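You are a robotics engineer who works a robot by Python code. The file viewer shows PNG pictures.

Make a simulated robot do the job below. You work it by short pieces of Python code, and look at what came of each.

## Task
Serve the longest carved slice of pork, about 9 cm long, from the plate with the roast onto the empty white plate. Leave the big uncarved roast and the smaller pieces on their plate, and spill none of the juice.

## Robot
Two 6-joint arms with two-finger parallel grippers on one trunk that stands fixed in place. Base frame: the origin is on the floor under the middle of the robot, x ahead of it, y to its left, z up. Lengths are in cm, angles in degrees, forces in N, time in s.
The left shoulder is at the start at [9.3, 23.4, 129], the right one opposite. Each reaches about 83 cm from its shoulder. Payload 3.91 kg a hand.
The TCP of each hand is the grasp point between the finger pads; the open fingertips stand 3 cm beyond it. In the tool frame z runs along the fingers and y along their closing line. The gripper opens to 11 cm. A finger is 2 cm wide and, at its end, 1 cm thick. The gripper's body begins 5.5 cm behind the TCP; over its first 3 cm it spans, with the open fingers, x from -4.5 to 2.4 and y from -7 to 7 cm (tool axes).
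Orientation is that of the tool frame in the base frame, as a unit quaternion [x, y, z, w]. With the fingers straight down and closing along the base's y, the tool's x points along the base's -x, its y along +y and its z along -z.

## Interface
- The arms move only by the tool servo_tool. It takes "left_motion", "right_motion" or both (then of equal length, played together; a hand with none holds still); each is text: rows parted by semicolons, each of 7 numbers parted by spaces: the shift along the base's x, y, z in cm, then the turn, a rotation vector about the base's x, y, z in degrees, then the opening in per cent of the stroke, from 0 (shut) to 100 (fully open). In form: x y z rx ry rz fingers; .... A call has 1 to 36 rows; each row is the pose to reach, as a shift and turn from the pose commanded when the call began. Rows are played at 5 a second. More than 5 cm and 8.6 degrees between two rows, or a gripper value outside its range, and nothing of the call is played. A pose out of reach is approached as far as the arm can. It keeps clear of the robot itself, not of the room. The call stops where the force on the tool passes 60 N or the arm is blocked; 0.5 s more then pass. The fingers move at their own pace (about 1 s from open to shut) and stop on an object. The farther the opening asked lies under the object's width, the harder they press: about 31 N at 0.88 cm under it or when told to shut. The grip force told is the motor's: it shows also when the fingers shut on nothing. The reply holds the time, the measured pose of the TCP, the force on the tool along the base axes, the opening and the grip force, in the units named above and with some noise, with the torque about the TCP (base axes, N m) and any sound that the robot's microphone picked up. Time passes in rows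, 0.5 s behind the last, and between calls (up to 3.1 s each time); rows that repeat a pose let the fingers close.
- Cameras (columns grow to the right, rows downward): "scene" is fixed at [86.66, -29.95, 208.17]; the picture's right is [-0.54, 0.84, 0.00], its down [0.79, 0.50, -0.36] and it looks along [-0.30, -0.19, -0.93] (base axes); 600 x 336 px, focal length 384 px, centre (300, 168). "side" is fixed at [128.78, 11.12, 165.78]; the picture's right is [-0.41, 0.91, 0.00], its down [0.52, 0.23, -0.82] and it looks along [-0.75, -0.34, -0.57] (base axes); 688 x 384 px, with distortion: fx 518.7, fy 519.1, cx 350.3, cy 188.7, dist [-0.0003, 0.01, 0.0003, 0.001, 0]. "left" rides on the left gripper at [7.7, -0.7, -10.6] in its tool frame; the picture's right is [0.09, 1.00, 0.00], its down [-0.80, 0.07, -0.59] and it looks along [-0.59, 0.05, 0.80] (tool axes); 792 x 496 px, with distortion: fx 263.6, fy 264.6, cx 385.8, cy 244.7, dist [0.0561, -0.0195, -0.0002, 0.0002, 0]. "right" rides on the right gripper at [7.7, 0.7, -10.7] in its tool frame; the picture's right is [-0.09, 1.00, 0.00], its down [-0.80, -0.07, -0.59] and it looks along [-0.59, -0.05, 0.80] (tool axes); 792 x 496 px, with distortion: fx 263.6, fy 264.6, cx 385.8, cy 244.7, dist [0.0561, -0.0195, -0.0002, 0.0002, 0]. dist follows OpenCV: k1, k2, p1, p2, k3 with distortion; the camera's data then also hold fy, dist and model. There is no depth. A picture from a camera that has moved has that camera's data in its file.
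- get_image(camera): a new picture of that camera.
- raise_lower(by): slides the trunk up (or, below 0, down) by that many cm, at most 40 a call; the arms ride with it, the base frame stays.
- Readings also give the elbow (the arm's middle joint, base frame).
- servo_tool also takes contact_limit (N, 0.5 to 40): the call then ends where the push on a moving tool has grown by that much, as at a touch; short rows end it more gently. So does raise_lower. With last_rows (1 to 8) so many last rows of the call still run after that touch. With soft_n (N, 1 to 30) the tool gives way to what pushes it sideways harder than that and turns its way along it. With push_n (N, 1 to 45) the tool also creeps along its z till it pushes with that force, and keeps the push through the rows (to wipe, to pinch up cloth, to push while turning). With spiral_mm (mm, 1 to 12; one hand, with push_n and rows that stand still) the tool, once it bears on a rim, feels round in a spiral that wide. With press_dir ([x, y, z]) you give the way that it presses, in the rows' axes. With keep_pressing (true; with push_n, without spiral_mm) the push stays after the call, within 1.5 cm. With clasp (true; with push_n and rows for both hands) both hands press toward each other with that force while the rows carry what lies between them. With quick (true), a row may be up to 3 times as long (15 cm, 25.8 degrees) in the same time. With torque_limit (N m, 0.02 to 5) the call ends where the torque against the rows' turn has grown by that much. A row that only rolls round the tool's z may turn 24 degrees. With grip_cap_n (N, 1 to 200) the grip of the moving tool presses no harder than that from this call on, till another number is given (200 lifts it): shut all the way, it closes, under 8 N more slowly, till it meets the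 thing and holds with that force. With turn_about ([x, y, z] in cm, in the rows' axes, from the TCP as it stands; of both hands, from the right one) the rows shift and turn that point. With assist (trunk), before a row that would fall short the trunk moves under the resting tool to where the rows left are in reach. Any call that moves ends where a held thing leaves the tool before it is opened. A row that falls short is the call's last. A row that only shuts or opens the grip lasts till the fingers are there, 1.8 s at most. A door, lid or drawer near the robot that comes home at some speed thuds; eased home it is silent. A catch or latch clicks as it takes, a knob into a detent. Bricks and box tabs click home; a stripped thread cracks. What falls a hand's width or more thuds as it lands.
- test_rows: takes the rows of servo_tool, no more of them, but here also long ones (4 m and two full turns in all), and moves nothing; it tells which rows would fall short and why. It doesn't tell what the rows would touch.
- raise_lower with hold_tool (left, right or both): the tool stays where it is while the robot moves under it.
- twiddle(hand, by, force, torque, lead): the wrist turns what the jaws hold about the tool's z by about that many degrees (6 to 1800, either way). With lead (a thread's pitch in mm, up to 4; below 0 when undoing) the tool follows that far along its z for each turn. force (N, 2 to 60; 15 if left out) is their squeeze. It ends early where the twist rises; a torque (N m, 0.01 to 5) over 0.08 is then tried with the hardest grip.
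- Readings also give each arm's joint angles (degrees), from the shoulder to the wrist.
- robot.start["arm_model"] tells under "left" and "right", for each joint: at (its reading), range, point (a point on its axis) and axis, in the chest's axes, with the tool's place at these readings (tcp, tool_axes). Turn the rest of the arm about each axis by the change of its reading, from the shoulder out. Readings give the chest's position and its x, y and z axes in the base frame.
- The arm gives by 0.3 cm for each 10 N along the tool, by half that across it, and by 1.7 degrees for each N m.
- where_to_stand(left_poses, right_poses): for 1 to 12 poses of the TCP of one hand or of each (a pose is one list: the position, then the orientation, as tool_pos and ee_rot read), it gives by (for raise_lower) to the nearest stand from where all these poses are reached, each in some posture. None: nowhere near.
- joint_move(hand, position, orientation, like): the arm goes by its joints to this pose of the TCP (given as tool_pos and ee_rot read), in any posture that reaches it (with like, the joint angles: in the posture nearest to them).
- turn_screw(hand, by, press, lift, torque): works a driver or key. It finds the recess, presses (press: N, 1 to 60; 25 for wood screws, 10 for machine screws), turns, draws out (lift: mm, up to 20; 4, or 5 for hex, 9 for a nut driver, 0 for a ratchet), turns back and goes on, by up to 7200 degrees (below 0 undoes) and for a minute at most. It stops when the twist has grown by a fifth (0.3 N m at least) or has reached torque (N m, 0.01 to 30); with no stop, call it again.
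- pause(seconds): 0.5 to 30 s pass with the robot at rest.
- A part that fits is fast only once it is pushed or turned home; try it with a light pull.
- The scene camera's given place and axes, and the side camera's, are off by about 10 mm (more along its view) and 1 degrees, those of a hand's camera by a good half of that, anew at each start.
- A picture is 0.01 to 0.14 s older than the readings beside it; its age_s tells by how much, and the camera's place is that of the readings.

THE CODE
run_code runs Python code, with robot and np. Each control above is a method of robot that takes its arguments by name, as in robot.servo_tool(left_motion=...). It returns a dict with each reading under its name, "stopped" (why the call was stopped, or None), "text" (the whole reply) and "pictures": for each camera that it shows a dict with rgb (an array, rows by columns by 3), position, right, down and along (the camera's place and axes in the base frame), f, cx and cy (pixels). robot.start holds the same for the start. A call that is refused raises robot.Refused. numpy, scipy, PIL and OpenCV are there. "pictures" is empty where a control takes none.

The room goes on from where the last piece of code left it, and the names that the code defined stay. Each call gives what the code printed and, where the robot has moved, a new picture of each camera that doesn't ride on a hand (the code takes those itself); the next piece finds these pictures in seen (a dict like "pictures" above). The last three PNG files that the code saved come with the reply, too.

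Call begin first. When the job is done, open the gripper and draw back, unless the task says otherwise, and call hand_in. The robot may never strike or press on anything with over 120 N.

Request:
begin()

```text
The code runs in /workdir/runs/start0.
time: 0.0
left_tool_pos: [64.08, 23.32, 97.94]
left_ee_rot: [0.0, 1.0, 0.001, -0.001]
left_wrist_force: [-0.7, 0.1, -0.4]
left_torque: [-0.01, 0.01, -0.01]
left_grip_width: 11.02
left_grasp_force: 0.0
left_joint angles: [47.9, 11.0, 0.0, 67.1, 13.2, -113.7, 7.9]
left_elbow: [36.59, 26.98, 107.13]
right_tool_pos: [32.11, -38.39, 114.06]
right_ee_rot: [-0.001, 1.0, 0.0, 0.0]
right_wrist_force: [0.7, -0.2, 0.1]
right_torque: [0.0, 0.01, 0.02]
right_grip_width: 11.02
right_grasp_force: 0.0
right_joint angles: [-0.4, 108.6, 0.0, 136.1, -77.3, 76.4, -135.5]
right_elbow: [9.84, -56.77, 139.74]
trunk travel left (down, up): [-78.0, 16.0]
chest position: [0.58, -0.21, 128.32]
chest axes: [[1.0, 0.0, -0.0038], [0.0, 1.0, 0.0013], [0.0038, -0.0013, 1.0]]
at 0 s; pictures: scene, side
```

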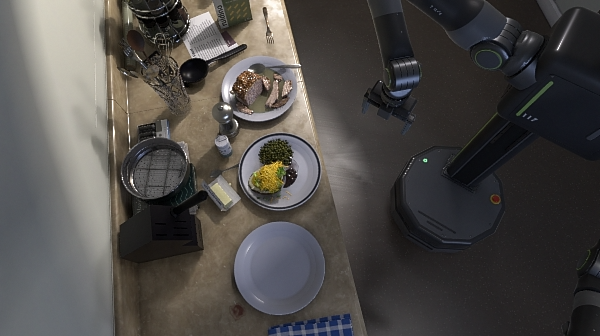

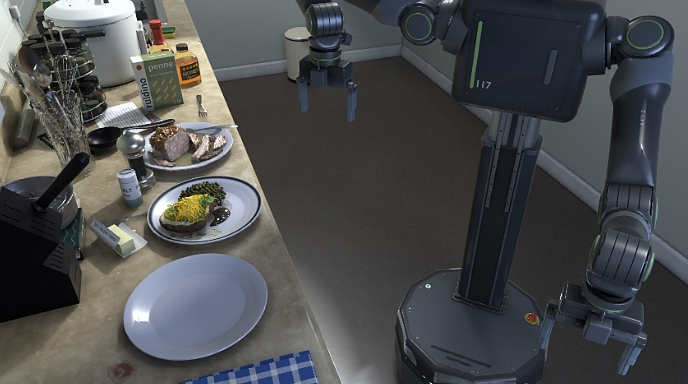

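```python
from PIL import Image
import cv2, json
print(robot.start.keys())
print(robot.start['arm_model'])
P=robot.start['pictures']
for k,v in P.items():
    print(k,{a:b for a,b in v.items() if a!='rgb'})
def sv(name,rgb,box=None,s=1):
    im=Image.fromarray(np.asarray(rgb).astype(np.uint8))
    if box: im=im.crop(box)
    if s!=1: im=im.resize((int(im.width*s),int(im.height*s)),Image.LANCZOS)
    im.save(name)
sv('a.png',P['scene']['rgb'],(170,0,350,180),6)
sv('b.png',P['side']['rgb'],(80,80,280,250),6)
r=robot.get_image(camera='right')
print(r['text'])
sv('c.png',r['pictures']['right']['rgb'],None,1.5)
```

```text
dict_keys(['stopped', 'text', 'time', 'left_tool_pos', 'left_ee_rot', 'left_wrist_force', 'left_torque', 'left_grip_width', 'left_grasp_force', 'left_joint angles', 'left_elbow', 'right_tool_pos', 'right_ee_rot', 'right_wrist_force', 'right_torque', 'right_grip_width', 'right_grasp_force', 'right_joint angles', 'right_elbow', 'trunk travel left (down, up)', 'chest position', 'chest axes', 'pictures', 'arm_model'])
{'left': {'at': [47.92, 11.01, 0.0, 67.05, 13.17, -113.69, 7.87], 'range': [[-66.0, 170.0], [-23.0, 147.0], [0.0, 0.0], [2.0, 144.0], [-164.0, 164.0], [-115.0, 115.0], [-172.0, 172.0]], 'point': [[7.52, 16.67, 0.03], [8.8, 23.53, 0.57], [16.6, 24.67, -6.35], [36.15, 26.96, -21.08], [45.4, 26.14, -19.08], [63.23, 23.66, -11.04], [63.27, 23.65, -16.54]], 'axis': [[0.0009, -0.9692, -0.2461], [0.6675, -0.1827, 0.7219], [0.0, 0.0, 0.0], [-0.0421, -0.9772, -0.2083], [-0.9045, 0.1259, -0.4074], [-0.1377, -0.9905, -0.0002], [-0.0061, 0.0006, 1.0]], 'slides': [False, False, False, False, False, False, False], 'tcp': [63.35, 23.65, -30.04], 'tool_axes': [[-1.0, 0.0008, -0.0061], [0.0008, 1.0, -0.0006], [0.0061, -0.0006, -1.0]]}, 'right': {'at': [-0.35, 108.63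, 0.0, 136.11, -77.35, 76.4, -135.48], 'range': [[-66.0, 170.0], [-23.0, 147.0], [0.0, 0.0], [2.0, 144.0], [-164.0, 164.0], [-115.0, 115.0], [-172.0, 172.0]], 'point': [[7.52, -16.33, 0.07], [7.5, -23.33, 0.08], [7.5, -33.28, 3.45], [9.48, -56.49, 11.3], [17.36, -51.48, 9.58], [31.04, -38.03, 4.99], [31.08, -38.06, -0.51]], 'axis': [[-0.0009, -0.9686, 0.2487], [-1.0, 0.0015, 0.0022], [0.0, 0.0, 0.0], [0.0026, 0.3208, 0.9472], [0.6938, 0.6816, -0.2327], [-0.7022, 0.712, -0.008], [0.0074, -0.0039, -1.0]], 'slides': [False, False, False, False, False, False, False], 'tcp': [31.18, -38.11, -14.01], 'tool_axes': [[-1.0, -0.0015, -0.0073], [-0.0015, 1.0, -0.0039], [0.0074, -0.0039, -1.0]]}}
scene {'position': array([ 86.66, -29.95, 208.17]), 'right': array([-0.5387,  0.8425,  0.    ]), 'down': array([ 0.7873,  0.5034, -0.3561]), 'along': array([-0.3   , -0.1918, -0.9344]), 'f': 383.8, 'cx': 300.0, 'cy': 168.0, 'age_s': 0.023}
right {'position': array([ 24.22, -37.62, 124.73]), 'right': array([ 0.0851,  0.9963, -0.    ]), 'down': array([ 0.8011, -0.0684,  0.5945]), 'along': array([ 0.5924, -0.0507, -0.804 ]), 'f': 263.6, 'cx': 385.8, 'cy': 244.7, 'fy': 264.6, 'dist': array([ 0.0561, -0.0195, -0.0002,  0.0002,  0.    ]), 'model': 'radial', 'age_s': 0.048}
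left {'position': array([ 56.32,  22.74, 108.51]), 'right': array([-0.0878,  0.9962,  0.0014]), 'down': array([0.8025, 0.0698, 0.5926]), 'along': array([ 0.5902,  0.0531, -0.8055]), 'f': 263.6, 'cx': 385.8, 'cy': 244.7, 'fy': 264.6, 'dist': array([ 0.0561, -0.0195, -0.0002,  0.0002,  0.    ]), 'model': 'radial', 'age_s': 0.028}
side {'position': array([128.78,  11.12, 165.78]), 'right': array([-0.4099,  0.9121,  0.    ]), 'down': array([ 0.5225,  0.2348, -0.8197]), 'along': array([-0.7477, -0.336 , -0.5728]), 'f': 518.7, 'cx': 350.3, 'cy': 188.7, 'fy': 519.1, 'dist': array([-0.0003,  0.01  ,  0.0003,  0.001 ,  0.    ]), 'model': 'radial', 'age_s': 0.041}
taken
at 0 s; pictures: a.png, b.png, c.png
```

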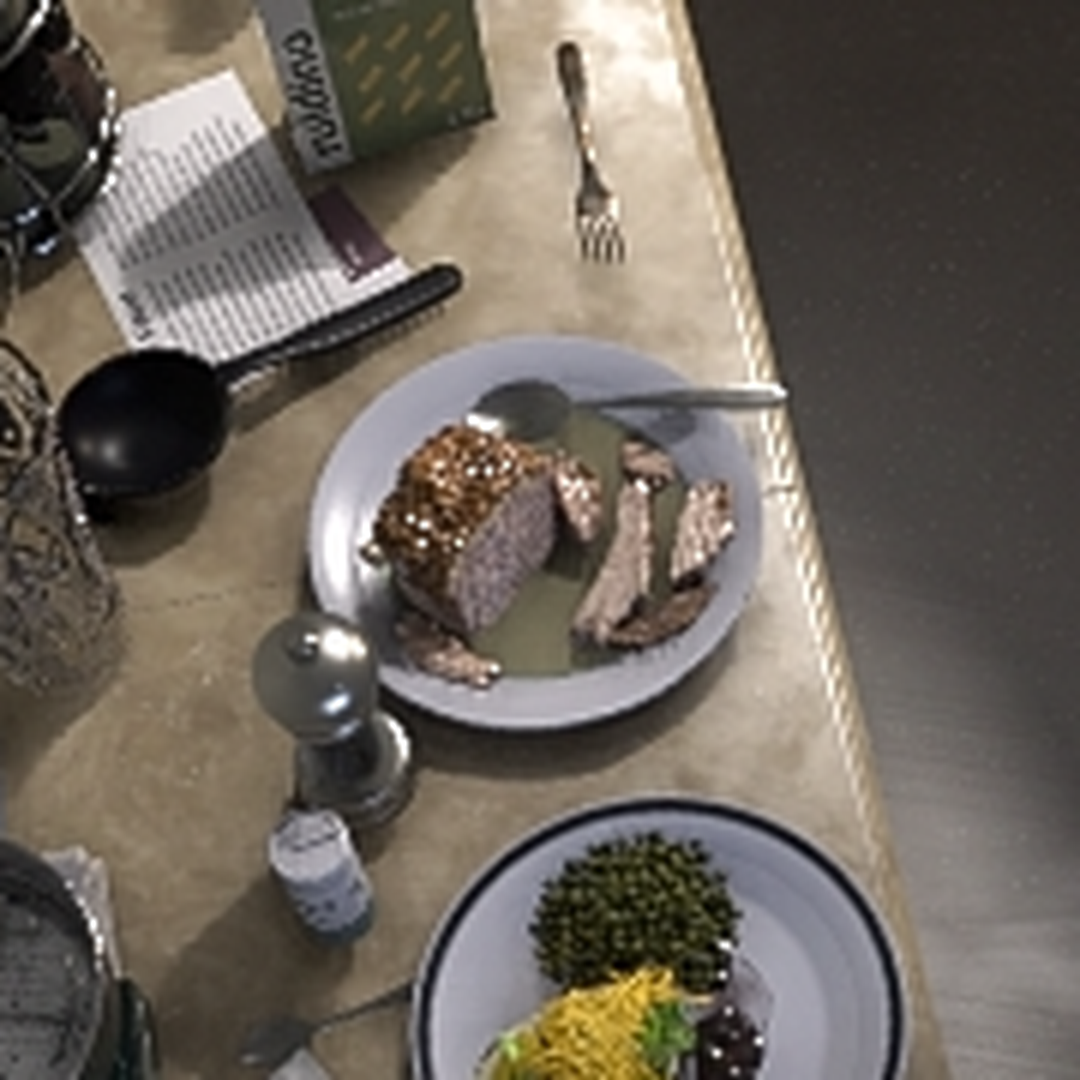

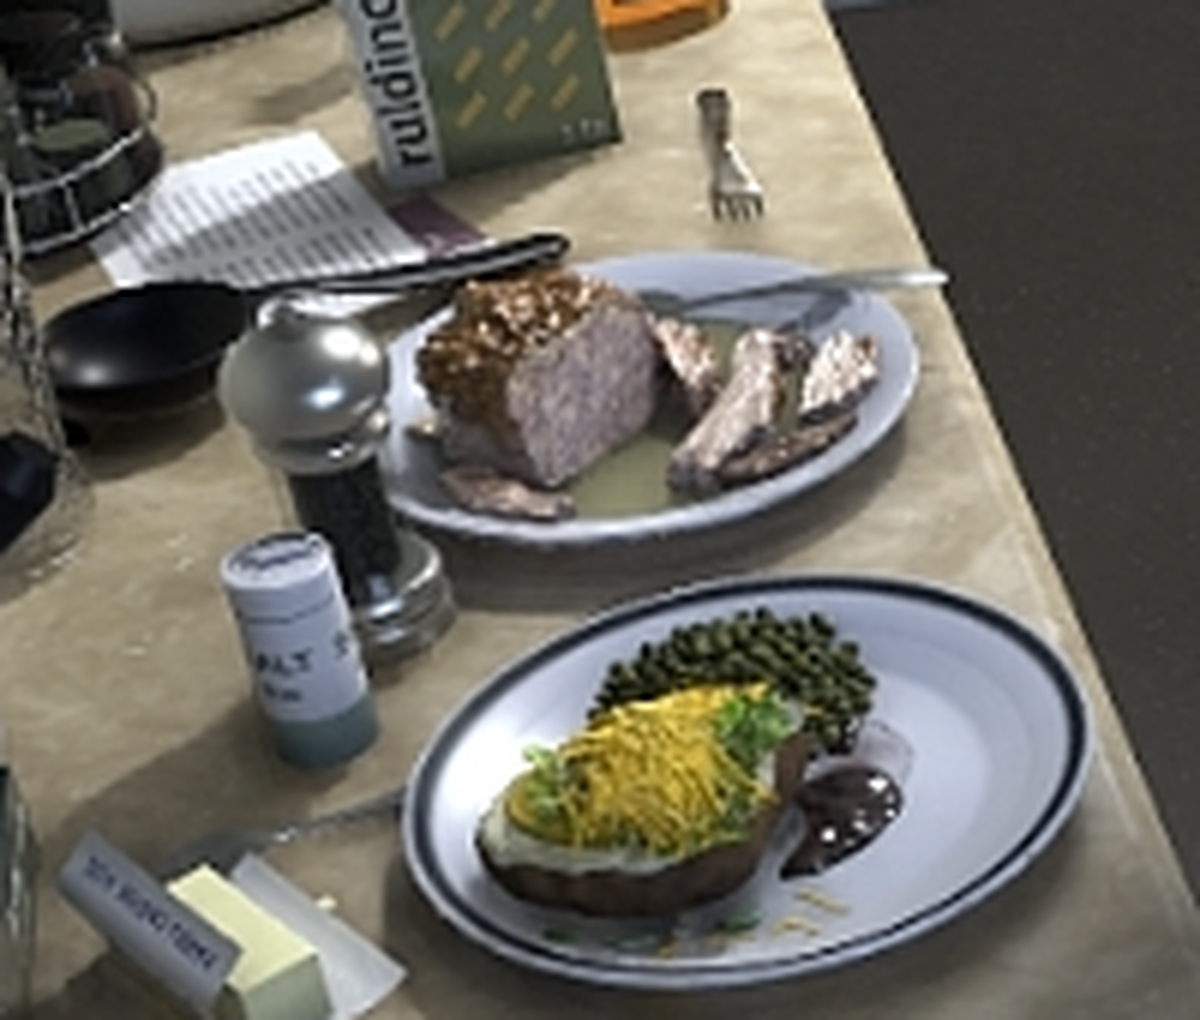

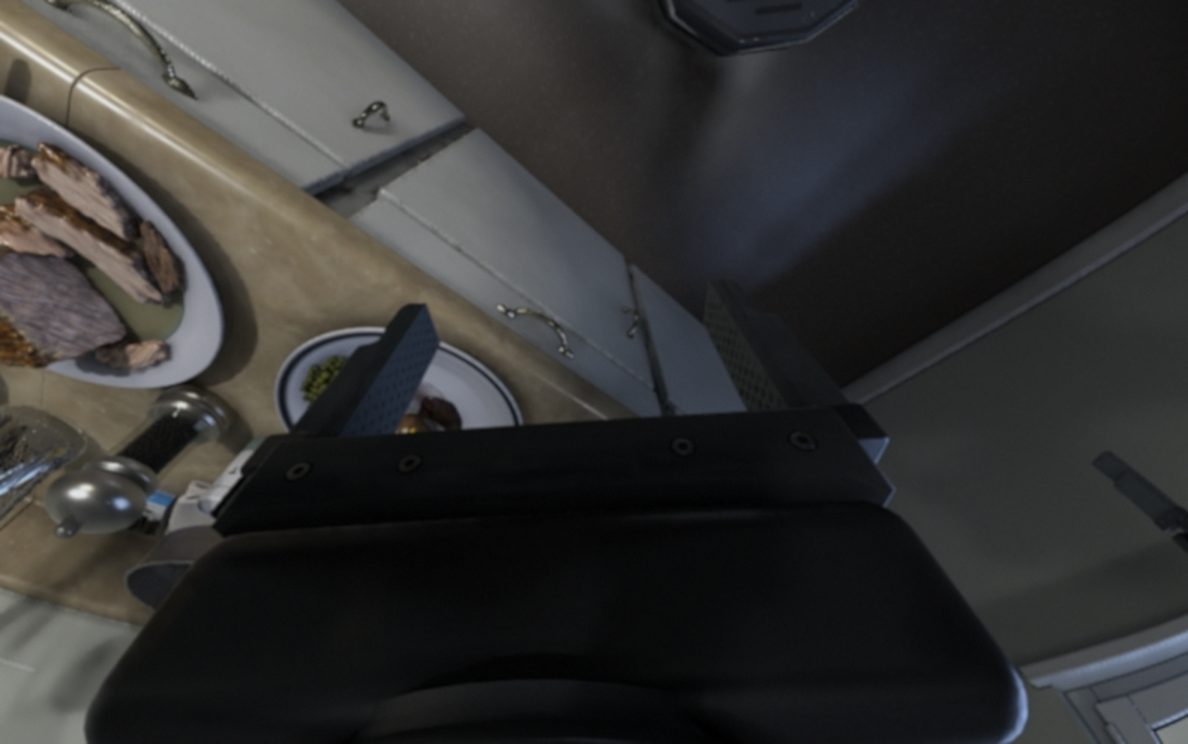

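```python
from scipy.spatial.transform import Rotation as R
def ray(c,u,v):
    if 'dist' in c:
        K=np.array([[c['f'],0,c['cx']],[0,c['fy'],c['cy']],[0,0,1]])
        x,y=cv2.undistortPoints(np.array([[[u,v]]],float),K,np.array(c['dist']))[0,0]
    else:
        x,y=(u-c['cx'])/c['f'],(v-c['cy'])/c['f']
    d=c['along']+x*c['right']+y*c['down']
    return np.array(c['position'],float),d/np.linalg.norm(d)
def onz(c,u,v,z):
    o,d=ray(c,u,v); return o+d*(z-o[2])/d[2]
def proj(c,p):
    q=np.array(p,float)-c['position']; x=q@c['right']/(q@c['along']); y=q@c['down']/(q@c['along'])
    if 'dist' in c:
        k1,k2,p1,p2,k3=c['dist']; r2=x*x+y*y; f=1+k1*r2+k2*r2*r2+k3*r2**3
        x,y=x*f+2*p1*x*y+p2*(r2+2*x*x), y*f+p1*(r2+2*y*y)+2*p2*x*y
    return np.array([c['cx']+c['f']*x,c['cy']+c.get('fy',c['f'])*y])
def tri(*obs):
    A=np.zeros((3,3));b=np.zeros(3);rs=[]
    for c,u,v in obs:
        o,d=ray(c,u,v);M=np.eye(3)-np.outer(d,d);A+=M;b+=M@o;rs.append((o,M))
    p=np.linalg.solve(A,b)
    return p.round(2),[round(float(np.linalg.norm(M@(p-o))),2) for o,M in rs]
S0,D0,R0=P['scene'],P['side'],r['pictures']['right']
def sc(u,v): return (S0,170+u/6,v/6)
def sd(u,v): return (D0,80+u/6,80+v/6)
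print('slice',tri(sc(615,560),sd(730,410)))
print('slice near',tri(sc(590,630),sd(690,470)), tri(sc(590,630),sd(690,470),(R0,150/1.5,297/1.5)))
print('slice far',tri(sc(635,485),sd(760,335)), tri(sc(635,485),sd(760,335),(R0,25/1.5,200/1.5)))
print('fork tip',tri(sc(603,260),sd(738,218)))
print('fork end',tri(sc(568,45),sd(712,92)))
print('spoon end',tri(sc(787,395),sd(945,278)))
print('pepper top',tri(sc(305,648),sd(283,308),(R0,65/1.5,530/1.5)))
print('salt top',tri(sc(305,840),sd(278,560)))
print('empty plate',tri((S0,280,268),(D0,196,306)))
print('dinner plate',tri((S0,279.5,171),(D0,204,210)))
print('stain',tri((S0,237,310),(D0,122,372)))
sv('a.png',S0['rgb'],None,2.5); sv('b.png',D0['rgb'],None,2.2)
```

```text
slice (array([ 31.63, -77.23,  92.42]), [0.62, 0.62])
slice near (array([ 36.1 , -76.05,  91.97]), [0.68, 0.68]) (array([ 36.88, -75.43,  92.93]), [0.84, 0.69, 0.24])
slice far (array([ 27.56, -78.37,  94.03]), [0.55, 0.55]) (array([ 28.29, -77.77,  94.56]), [0.77, 0.52, 0.47])
fork tip (array([ 13.78, -90.45,  91.28]), [0.76, 0.76])
fork end (array([   0.55, -102.35,   90.63]), [0.86, 0.86])
spoon end (array([ 17.02, -74.99,  92.77]), [0.86, 0.86])
pepper top (array([ 50.79, -81.77, 106.05]), [0.43, 0.48, 0.27])
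salt top (array([ 57.23, -78.49,  98.97]), [0.25, 0.25])
empty plate (array([ 79.49, -42.03,  92.66]), [0.47, 0.47])
dinner plate (array([ 54.33, -59.19,  92.29]), [0.63, 0.63])
stain (array([ 95.46, -45.81,  90.8 ]), [0.03, 0.03])
at 0 s; pictures: a.png, b.png
```

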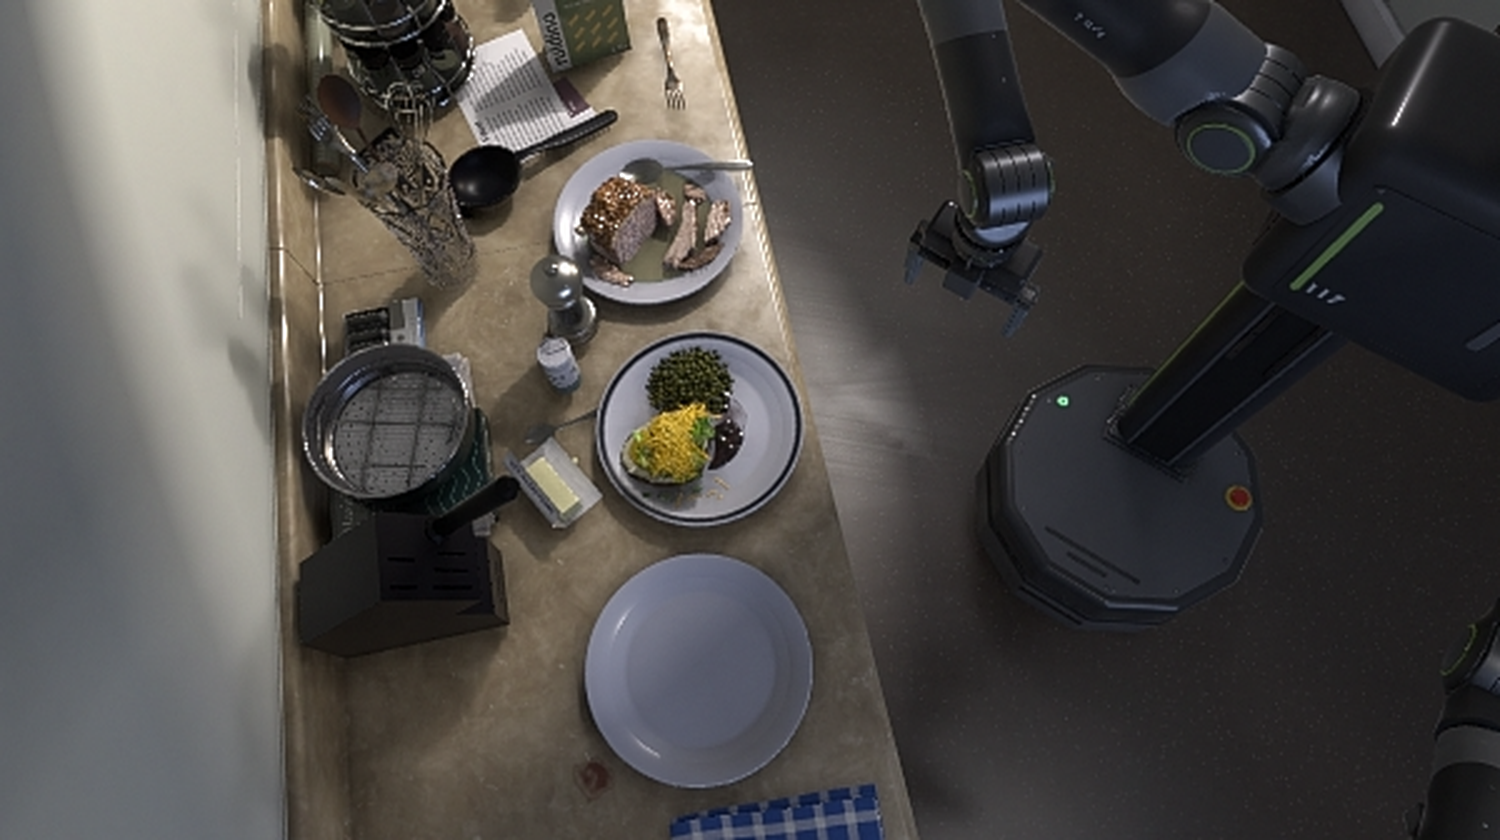

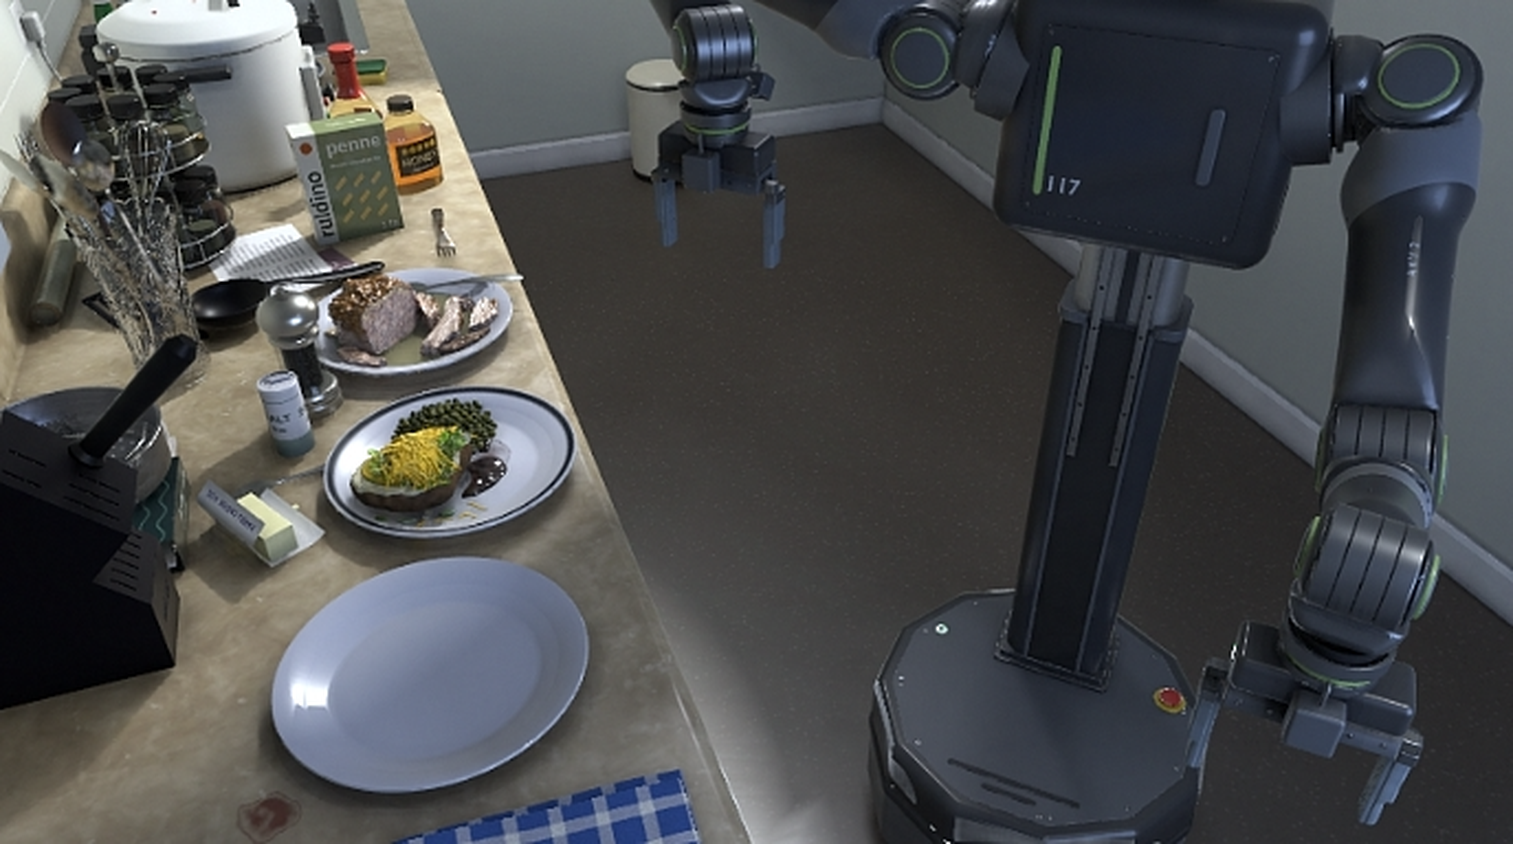

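```python
last=robot.start
def pose():
    return np.array(last['right_tool_pos'],float), R.from_quat(last['right_ee_rot'])
DOWN=R.from_quat([0,1,0,0])
def ori(yaw,lean=0,flip=False,roll=0):
    # fingers lean toward the heading 'yaw' by 'lean'
    r_=R.from_euler('z',yaw,degrees=True)*R.from_euler('y',-lean,degrees=True)*R.from_euler('x',roll,degrees=True)*DOWN
    if flip: r_=r_*R.from_euler('z',180,degrees=True)
    return r_
def rows_to(p,rot,g,step=3.0,astep=6.0,nmin=1,hold=0,ease=False):
    p0,r0=pose()
    dp=np.array(p,float)-p0; rv=(rot*r0.inv()).as_rotvec(degrees=True)
    k=1.5 if ease else 1
    n=int(max(nmin,np.ceil(k*np.linalg.norm(dp)/step),np.ceil(k*np.linalg.norm(rv)/astep)))
    rows=[]
    for i in list(range(1,n+1))+[n]*hold:
        t=i/n
        if ease: t=t*t*(3-2*t)
        rows.append(' '.join('%.3f'%x for x in [*(dp*t),*(rv*t),g]))
    return '; '.join(rows)
def show(r_):
    print('stopped',r_['stopped'],'| pos',r_['right_tool_pos'],'rot',r_['right_ee_rot'],'F',r_['right_wrist_force'],'w',r_['right_grip_width'],'gf',r_['right_grasp_force'],'q',r_['right_joint angles'])
def go(p,rot,g,step=3.0,astep=6.0,nmin=1,hold=0,ease=False,full=False,**kw):
    global last
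    last=robot.servo_tool(right_motion=rows_to(p,rot,g,step,astep,nmin,hold,ease),**kw)
    if full: print(last['text'])
    else: show(last)
    return last
def cam(n='right'):
    return robot.get_image(camera=n)['pictures'][n]
for lean in (0,15,25,30,35,40):
    for fl in (False,True):
        tip=np.array([79.5,-42,92.5]); rr=ori(-14,lean,fl); tcp=tip-rr.apply([0,0,3])
        w=robot.where_to_stand(right_poses=[[*tcp,*rr.as_quat()]])
        tip=np.array([32,-77,92.5]); rr=ori(15,lean,fl); tcp=tip-rr.apply([0,0,3])
        w2=robot.where_to_stand(right_poses=[[*tcp,*rr.as_quat()]])
        print(lean,fl,w['text'],'||',w2['text'])
print(robot.test_rows(right_motion=rows_to([33,-75,113],ori(15),100))['text'])
```

```text
0 False by: None || by: -10.0
0 True by: None || by: -10.0
15 False by: None || by: -10.0
15 True by: None || by: -10.0
25 False by: None || by: -10.0
25 True by: None || by: -10.0
30 False by: None || by: -10.0
30 True by: None || by: -10.0
35 False by: None || by: -10.0
35 True by: None || by: -10.0
40 False by: -20.0 || by: -10.0
40 True by: -20.0 || by: -10.0
right hand would fall short: row 1, 2, 3, 4, 5, 6, 7, 8, 9, 10, 11, 12, 13 (row 1: the arm can't take that pose from this posture; short by 2.7 cm and 1.0 degrees; another posture of the arm reaches the last pose; with assist the robot looks for a place from which the rows are in reach)
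at 0 s; pictures: scene, side
```

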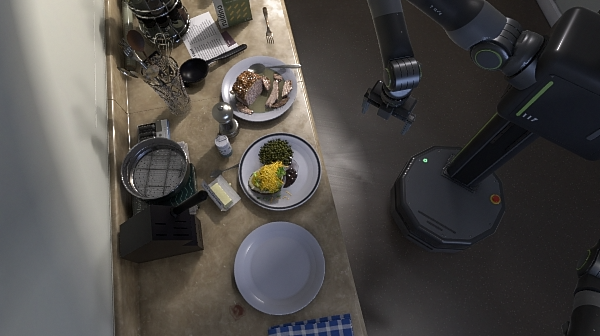

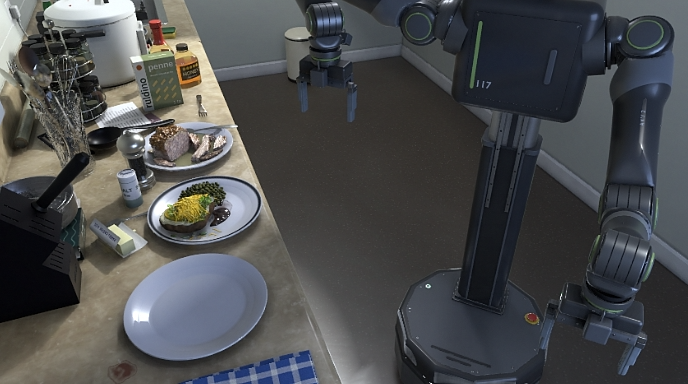

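```python
from scipy.optimize import least_squares
AM=robot.start['arm_model']
def fk(q,hand='right',chest=None,cax=None):
    m=AM[hand]
    chest=np.array(last['chest position'] if chest is None else chest,float); C=np.array(last['chest axes'] if cax is None else cax,float).T
    Rm=np.eye(3);t=np.zeros(3);pts=[]
    for i in range(7):
        a=np.array(m['axis'][i]);p=np.array(m['point'][i])
        pts.append(chest+C@(Rm@p+t))
        if i==2: continue
        Ri=R.from_rotvec(a/np.linalg.norm(a)*np.radians(q[i]-m['at'][i])).as_matrix()
        t=t+Rm@(p-Ri@p);Rm=Rm@Ri
    return chest+C@(Rm@np.array(m['tcp'])+t), R.from_matrix(C@Rm@np.array(m['tool_axes']).T), np.array(pts)
print(fk(last['right_joint angles'])[0],fk(last['right_joint angles'])[1].as_quat())
idx=[0,1,3,4,5,6]
def ik(p,rot,dz=0,hand='right',seeds=None,n=25):
    rg=np.array(AM[hand]['range'])[idx]
    ch=np.array(robot.start['chest position'])+[0,0,dz]
    rng=np.random.default_rng(0);sol=[]
    for k in range(n if seeds is None else len(seeds)):
        x0=rng.uniform(rg[:,0],rg[:,1]) if seeds is None else np.clip(np.array(seeds[k])[idx],rg[:,0]+.01,rg[:,1]-.01)
        def f(x):
            q=np.zeros(7);q[idx]=x;pp,rr,_=fk(q,hand,ch)
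            return np.r_[pp-p,(rr*rot.inv()).as_rotvec()*20]
        s=least_squares(f,x0,bounds=(rg[:,0],rg[:,1]),max_nfev=60)
        if s.cost<0.01 and not any(np.abs(s.x-o[idx]).max()<3 for o in sol):
            q=np.zeros(7);q[idx]=s.x;sol.append(q)
    return sol
import time
t=time.time()
for name,tip,yaw in (('pick',[32,-77,92.5],15),('place',[78.5,-42,92.5],-14)):
  for lean in (0,25,35,42):
    for dz in (-10,-18):
        rr=ori(yaw,lean); tcp=np.array(tip)-rr.apply([0,0,3])
        for q in ik(tcp,rr,dz,n=10):
            print(name,lean,dz,q.round(0),'elbow',fk(q,chest=np.array(robot.start['chest position'])+[0,0,dz])[2][3].round(0))
print(time.time()-t)
```

```text
[ 31.68315681 -38.29164142 114.11544613] [-6.31096876e-04  9.99998944e-01 -7.35208932e-04  1.08335033e-03]
pick 0 -10 [ -2.  87.   0.  55. -91.  87. 129.] elbow [ 10. -59. 116.]
pick 0 -10 [ -2.  87.   0.  55.  89. -86. -51.] elbow [ 10. -59. 116.]
pick 0 -18 [ -3.  96.   0.  55. -83.  91. 129.] elbow [ 10. -58. 114.]
pick 0 -18 [ -4.  96.   0.  55.  97. -91. -51.] elbow [ 10. -58. 114.]
pick 0 -18 [-51. 118.   0.  52. 145. -70. -64.] elbow [ 15. -55. 123.]
pick 25 -10 [-38.  98.   0.  56. 147. -57. -76.] elbow [  6. -58. 123.]
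pick 25 -10 [-38.  98.   0.  56. -33.  57. 104.] elbow [  6. -58. 123.]
pick 35 -10 [-42.  96.   0.  54. 164. -56. -88.] elbow [  5. -58. 122.]
pick 35 -10 [-42.  96.   0.  54. -17.  56.  92.] elbow [  5. -58. 122.]
pick 42 -10 [-41.  93.   0.  53. -10.  57.  85.] elbow [  4. -58. 121.]
place 25 -10 [ 64.  28.   0.  34.  18. -76.   5.] elbow [ 41. -35. 109.]
place 25 -18 [ 70.  30.   0.  37.  18. -85.   5.] elbow [ 42. -35. 104.]
place 35 -10 [  54.   28.    0.   51. -162.   73. -171.] elbow [ 38. -36. 103.]
place 35 -10 [ 54.  28.   0.  51.  18. -73.   9.] elbow [ 38. -36. 103.]
place 35 -18 [  60.   31.    0.   55. -161.   83. -170.] elbow [ 40. -37.  99.]
place 35 -18 [ 60.  31.   0.  55.  19. -83.  10.] elbow [ 40. -37.  99.]
place 42 -10 [  49.   28.    0.   59. -164.   69. -168.] elbow [ 36. -37. 101.]
place 42 -10 [ 49.  28.   0.  59.  16. -69.  12.] elbow [ 36. -37. 101.]
place 42 -18 [  55.   31.    0.   63. -162.   78. -168.] elbow [ 38. -37.  96.]
place 42 -18 [ 55.  31.   0.  63.  18. -78.  12.] elbow [ 38. -37.  96.]
10.110987663269043
at 0 s; pictures: none, as the robot has not moved
```

```python
tp=np.array([36,-52,120.]); rr=ori(10)
sols=ik(tp,rr,0,n=16)
q0=np.array(last['right_joint angles'])
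for q in sols:
    print(q.round(0))
    if q[5]<0:
        for t in np.linspace(0,1,9):
            p,ro,pts=fk(q0+(q-q0)*t)
            print('   ',p.round(0),ro.apply([0,0,1]).round(2),'elbow',pts[3].round(0))
print([onz(S0,u/2.5,v/2.5,91).round(1) for u,v in [(712,0),(760,200),(800,370),(850,570),(915,830)]])
```

```text
[array([ -7.1, -97. ,  91. ]), array([ 19.9, -71. ,  91. ]), array([ 39.4, -52.2,  91. ]), array([ 59.1, -32.9,  91. ]), array([ 80.6, -11.8,  91. ])]
at 0 s; pictures: none, as the robot has not moved
```

```python
for tp,rr in (([40,-55,114],ori(10)),([45,-50,114],ori(10,15)),([36,-62,114],ori(15,10)),([33,-72,112],ori(15,0))):
  print(tp)
  sols=ik(np.array(tp,float),rr,0,n=14)
  for q in sols:
    print(q.round(0))
    if q[5]<0:
        for t in np.linspace(0,1,7):
            p,ro,pts=fk(q0+(q-q0)*t)
            print('   ',p.round(0),ro.apply([0,0,1]).round(2),'elbow',pts[3].round(0))
```

```text
[40, -55, 114]
[-25. 123.   0.  97. -59.  62. 170.]
[-25. 123.   0.  97. 121. -62. -10.]
    [ 32. -38. 114.] [ 0. -0. -1.] elbow [ 10. -57. 139.]
    [ 34. -30. 117.] [ 0.04  0.57 -0.82] elbow [ 10. -56. 141.]
    [ 43. -29. 123.] [ 0.41  0.76 -0.5 ] elbow [ 11. -56. 142.]
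    [ 52. -38. 125.] [ 0.8   0.47 -0.37] elbow [ 11. -55. 143.]
    [ 54. -50. 122.] [ 0.84 -0.01 -0.54] elbow [ 12. -55. 144.]
    [ 48. -57. 117.] [ 0.48 -0.23 -0.85] elbow [ 13. -54. 145.]
    [ 40. -55. 114.] [ 0. -0. -1.] elbow [ 14. -53. 146.]
[  8.  91.   0.  99.  92. -97.   1.]
    [ 32. -38. 114.] [ 0. -0. -1.] elbow [ 10. -57. 139.]
    [ 38. -29. 119.] [ 0.22  0.62 -0.75] elbow [ 10. -57. 138.]
    [ 47. -29. 129.] [ 0.63  0.74 -0.26] elbow [ 10. -58. 136.]
    [ 55. -40. 134.] [ 0.95  0.3  -0.02] elbow [ 10. -58. 134.]
    [ 56. -53. 129.] [ 0.94 -0.22 -0.27] elbow [ 11. -58. 133.]
    [ 50. -58. 119.] [ 0.56 -0.34 -0.76] elbow [ 11. -58. 131.]
    [ 40. -55. 114.] [ 0. -0. -1.] elbow [ 11. -58. 129.]
[45, -50, 114]
[-27. 128.   0. 104. 125. -41.  -6.]
    [ 32. -38. 114.] [ 0. -0. -1.] elbow [ 10. -57. 139.]
    [ 33. -30. 117.] [-0.04  0.54 -0.84] elbow [ 10. -56. 141.]
    [ 40. -27. 122.] [ 0.25  0.8  -0.54] elbow [ 11. -55. 143.]
    [ 49. -32. 125.] [ 0.65  0.65 -0.39] elbow [ 12. -54. 144.]
    [ 53. -42. 123.] [ 0.83  0.26 -0.5 ] elbow [ 13. -54. 146.]
    [ 51. -49. 118.] [ 0.64 -0.02 -0.77] elbow [ 14. -53. 147.]
    [ 45. -50. 114.] [ 0.25  0.04 -0.97] elbow [ 16. -52. 148.]
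[ 12.  86.   0. 106.  87. -87.   9.]
    [ 32. -38. 114.] [ 0. -0. -1.] elbow [ 10. -57. 139.]
    [ 37. -28. 119.] [ 0.19  0.62 -0.76] elbow [ 10. -57. 137.]
    [ 45. -27. 129.] [ 0.55  0.79 -0.26] elbow [ 10. -58. 135.]
    [ 53. -36. 134.] [0.89 0.45 0.02] elbow [ 11. -58. 133.]
    [ 56. -47. 131.] [ 0.99 -0.03 -0.16] elbow [ 11. -58. 131.]
    [ 53. -52. 121.] [ 0.75 -0.2  -0.64] elbow [ 12. -58. 128.]
    [ 45. -50. 114.] [ 0.25  0.04 -0.97] elbow [ 13. -58. 126.]
[  12.   86.    0.  106.  -93.   87. -171.]
[36, -62, 114]
[33, -72, 112]
at 0 s; pictures: none, as the robot has not moved
```

```python
seedA=[[-4,90,0,55,97,-91,-51],[-20,92,0,55,125,-65,-65],[10,80,0,60,85,-90,-40]]
for dz in (5,0,-5,-10):
  for lean in (0,15,25):
    out=[]
    for h in (0,4,8,12,16):
        rr=ori(15,lean); tcp=np.array([32,-77,92.+h])-rr.apply([0,0,3])
        s=ik(tcp,rr,dz,seeds=seedA[:2])
        out.append(str(s[0][idx].round(0).astype(int).tolist()) if s else '-')
    print(dz,lean,' '.join(out))
```

```text
5 0 [8, 68, 40, 70, -78, -60] [4, 72, 46, 74, -81, -56] [2, 77, 51, 79, -83, -53] [-1, 82, 54, 84, -85, -51] [-2, 87, 55, 89, -87, -51]
5 15 [-2, 70, 41, 93, -68, -68] [-7, 76, 48, 98, -68, -63] [-12, 82, 52, 105, -68, -61] [-18, 88, 55, 113, -67, -60] [-26, 96, 56, 125, -65, -62]
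5 25 [-6, 70, 39, 108, -63, -77] [-12, 76, 46, 114, -63, -73] [-19, 82, 51, 121, -61, -71] [-27, 90, 54, 132, -60, -71] [-41, 100, 56, 151, -57, -77]
0 0 [4, 74, 48, 76, -82, -55] [1, 79, 52, 80, -84, -53] [-1, 84, 54, 86, -85, -51] [-3, 89, 55, 90, -87, -50] [-4, 93, 55, 95, -89, -51]
0 15 [-8, 77, 49, 100, -68, -63] [-13, 83, 53, 106, -68, -61] [-20, 90, 55, 115, -67, -60] [-30, 99, 56, 129, -65, -63] -
0 25 [-14, 78, 48, 116, -62, -72] [-21, 84, 52, 124, -61, -71] [-29, 92, 55, 135, -59, -72] [-50, 105, 56, 164, -55, -83] -
-5 0 [0, 80, 52, 82, -84, -52] [-2, 85, 54, 87, -86, -51] [-3, 90, 55, 92, -88, -50] [-4, 95, 55, 96, -90, -51] [-2, 98, 54, 98, -93, -51]
-5 15 [-15, 85, 54, 108, -68, -60] [-21, 92, 56, 118, -67, -61] [-35, 102, 56, 136, -63, -65] - -
-5 25 [-22, 86, 53, 126, -61, -71] [-32, 94, 55, 139, -58, -73] - - -
-10 0 [-2, 86, 55, 88, -86, -51] [-3, 91, 55, 93, -88, -50] [-4, 96, 55, 97, -90, -51] [-1, 99, 53, 98, -94, -52] [8, 99, 51, 92, -102, -53]
-10 15 [-24, 94, 56, 121, -66, -61] [-44, 107, 55, 147, -61, -70] - - -
-10 25 [-36, 96, 56, 144, -58, -75] - - - -
at 0 s; pictures: none, as the robot has not moved
```

```python
last=robot.joint_move(hand='right',position=[40,-55,114],orientation=list(ori(10).as_quat()),like=[8,91,0,99,92,-97,1])
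print(last['text'])
print(robot.test_rows(right_motion=rows_to([33,-75,108],ori(15),100))['text'])
c1=cam(); sv('a.png',c1['rgb'],None,1.5)
```

```text
time: 5.4
left_tool_pos: [64.08, 23.34, 97.9]
left_ee_rot: [0.0, 1.0, 0.002, -0.001]
left_wrist_force: [0.8, 0.1, -1.0]
left_torque: [0.0, -0.01, -0.01]
left_grip_width: 11.02
left_grasp_force: 0.0
left_joint angles: [48.0, 11.1, 0.0, 67.1, 13.2, -113.8, 7.9]
left_elbow: [36.74, 26.97, 107.35]
right_tool_pos: [40.04, -54.93, 113.99]
right_ee_rot: [-0.087, 0.996, 0.0, 0.001]
right_wrist_force: [-0.4, -0.2, 0.1]
right_torque: [0.0, 0.01, -0.04]
right_grip_width: 11.02
right_grasp_force: 0.0
right_joint angles: [5.4, 93.6, 0.0, 99.8, 94.4, -94.3, 1.2]
right_elbow: [10.68, -58.45, 130.82]
trunk travel left (down, up): [-78.0, 16.0]
chest position: [0.55, -0.2, 128.4]
chest axes: [[1.0, 0.0, -0.0038], [0.0, 1.0, 0.0016], [0.0038, -0.0016, 1.0]]
right hand would fall short: row 3, 4, 5 (row 3: the arm can't take that pose from this posture; short by 2.9 cm and 1.0 degrees; another posture of the arm reaches the last pose; with assist the robot looks for a place from which the rows are in reach)
at 5 s; pictures: scene, side, a.png
```

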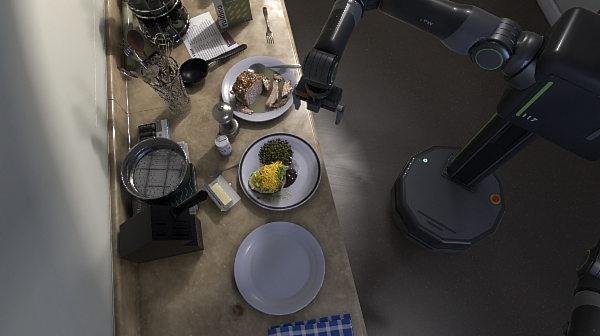

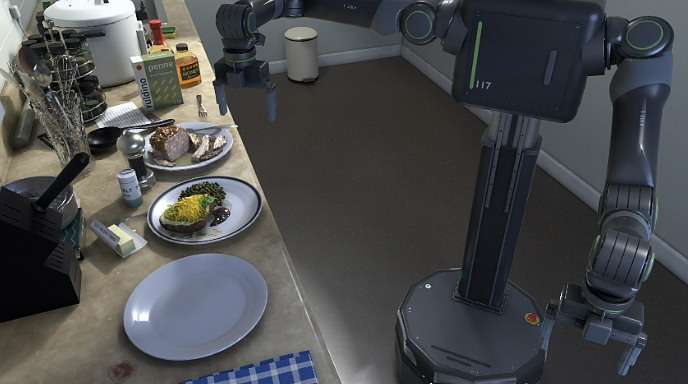

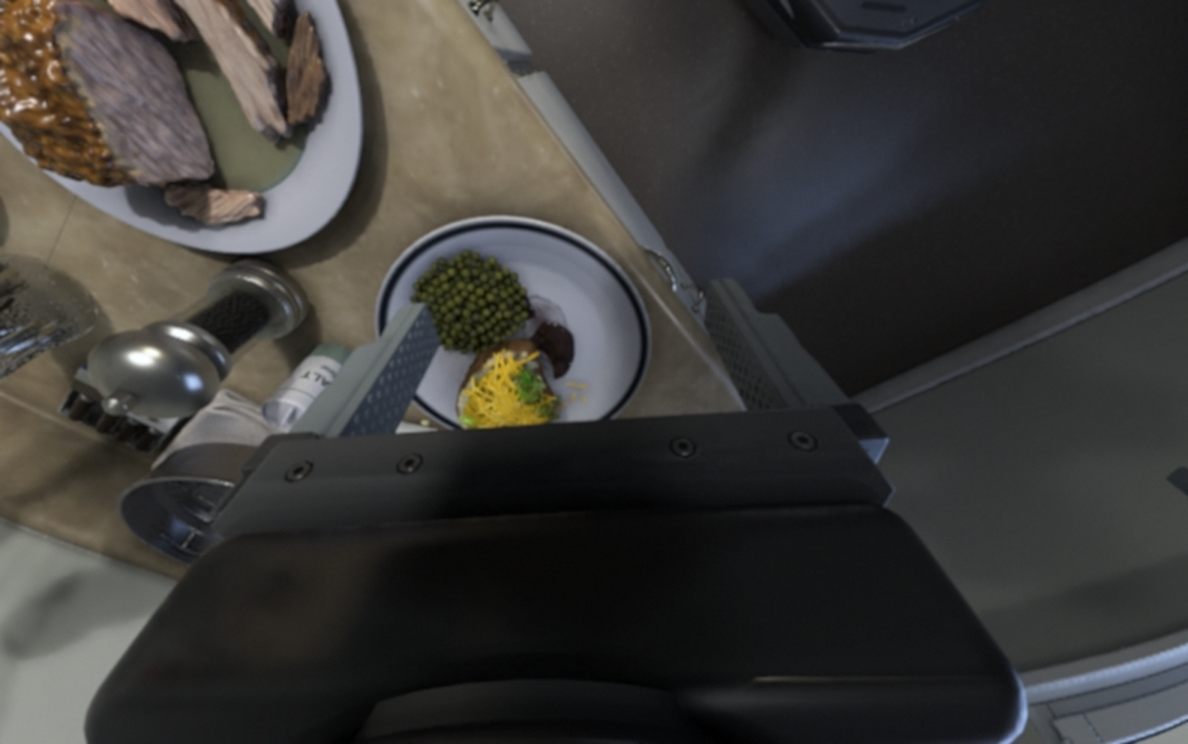

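```python
last=robot.raise_lower(by=5); show(last)
go([40,-57,110],ori(10),100)
t=robot.test_rows(right_motion=rows_to([31,-76,108],ori(15),100))['text']; print(t)
```

```text
stopped None | pos [40.01, -54.88, 118.91] rot [-0.087, 0.996, 0.0, 0.0] F [-0.4, -0.6, -0.1] w 11.02 gf 0.0 q [5.1, 93.8, 0.0, 99.8, 94.6, -94.0, 1.2]
stopped None | pos [39.98, -57.17, 110.18] rot [-0.087, 0.996, 0.0, 0.001] F [0.1, -0.4, 0.1] w 11.02 gf 0.1 q [1.6, 81.9, 0.0, 96.0, 82.1, -92.1, -3.5]
every row is in reach
at 9 s; pictures: scene, side
```

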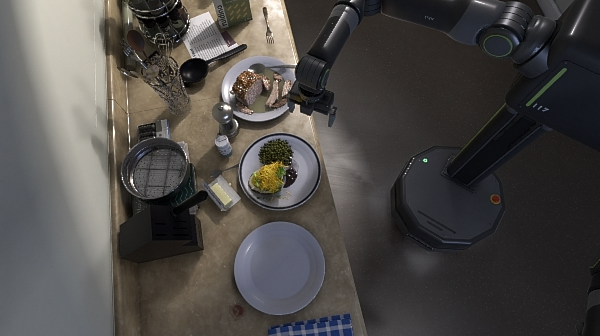

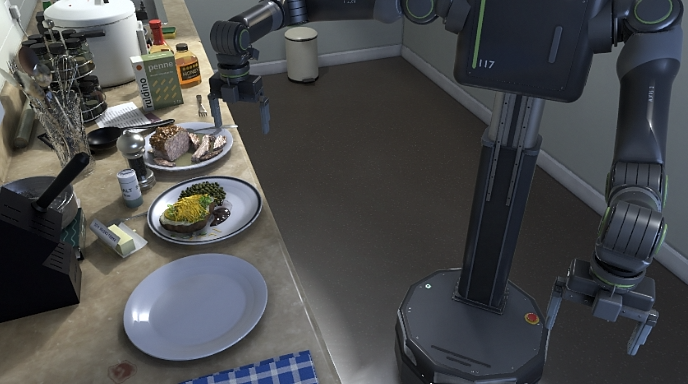

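```python
go([31,-70,107],ori(15),100,hold=2); c2=cam()
go([31,-76,107],ori(15),100,hold=2); c3=cam()
go([28,-77,104],ori(15),100,hold=2); c4=cam()
sv('a.png',c2['rgb'],(150,0,550,300),3);sv('b.png',c3['rgb'],(190,0,590,300),3);sv('c.png',c4['rgb'],(190,0,590,300),3)
```

```text
stopped None | pos [31.06, -70.0, 106.95] rot [-0.132, 0.991, 0.002, -0.004] F [0.1, -0.2, 0.6] w 11.02 gf 0.1 q [-31.4, 99.4, 0.0, 77.6, 108.2, -63.2, -37.3]
stopped None | pos [31.08, -75.98, 106.9] rot [-0.128, 0.992, -0.001, 0.004] F [-0.3, 0.3, -0.2] w 11.02 gf 0.0 q [-11.9, 87.5, 0.0, 60.6, 93.9, -78.3, -47.7]
stopped None | pos [27.81, -76.94, 104.14] rot [-0.132, 0.991, -0.001, -0.002] F [0.3, -0.2, 0.9] w 11.02 gf 0.0 q [-17.6, 86.4, 0.0, 59.3, 96.3, -73.7, -51.7]
at 14 s; pictures: scene, side, a.png, b.png, c.png
```

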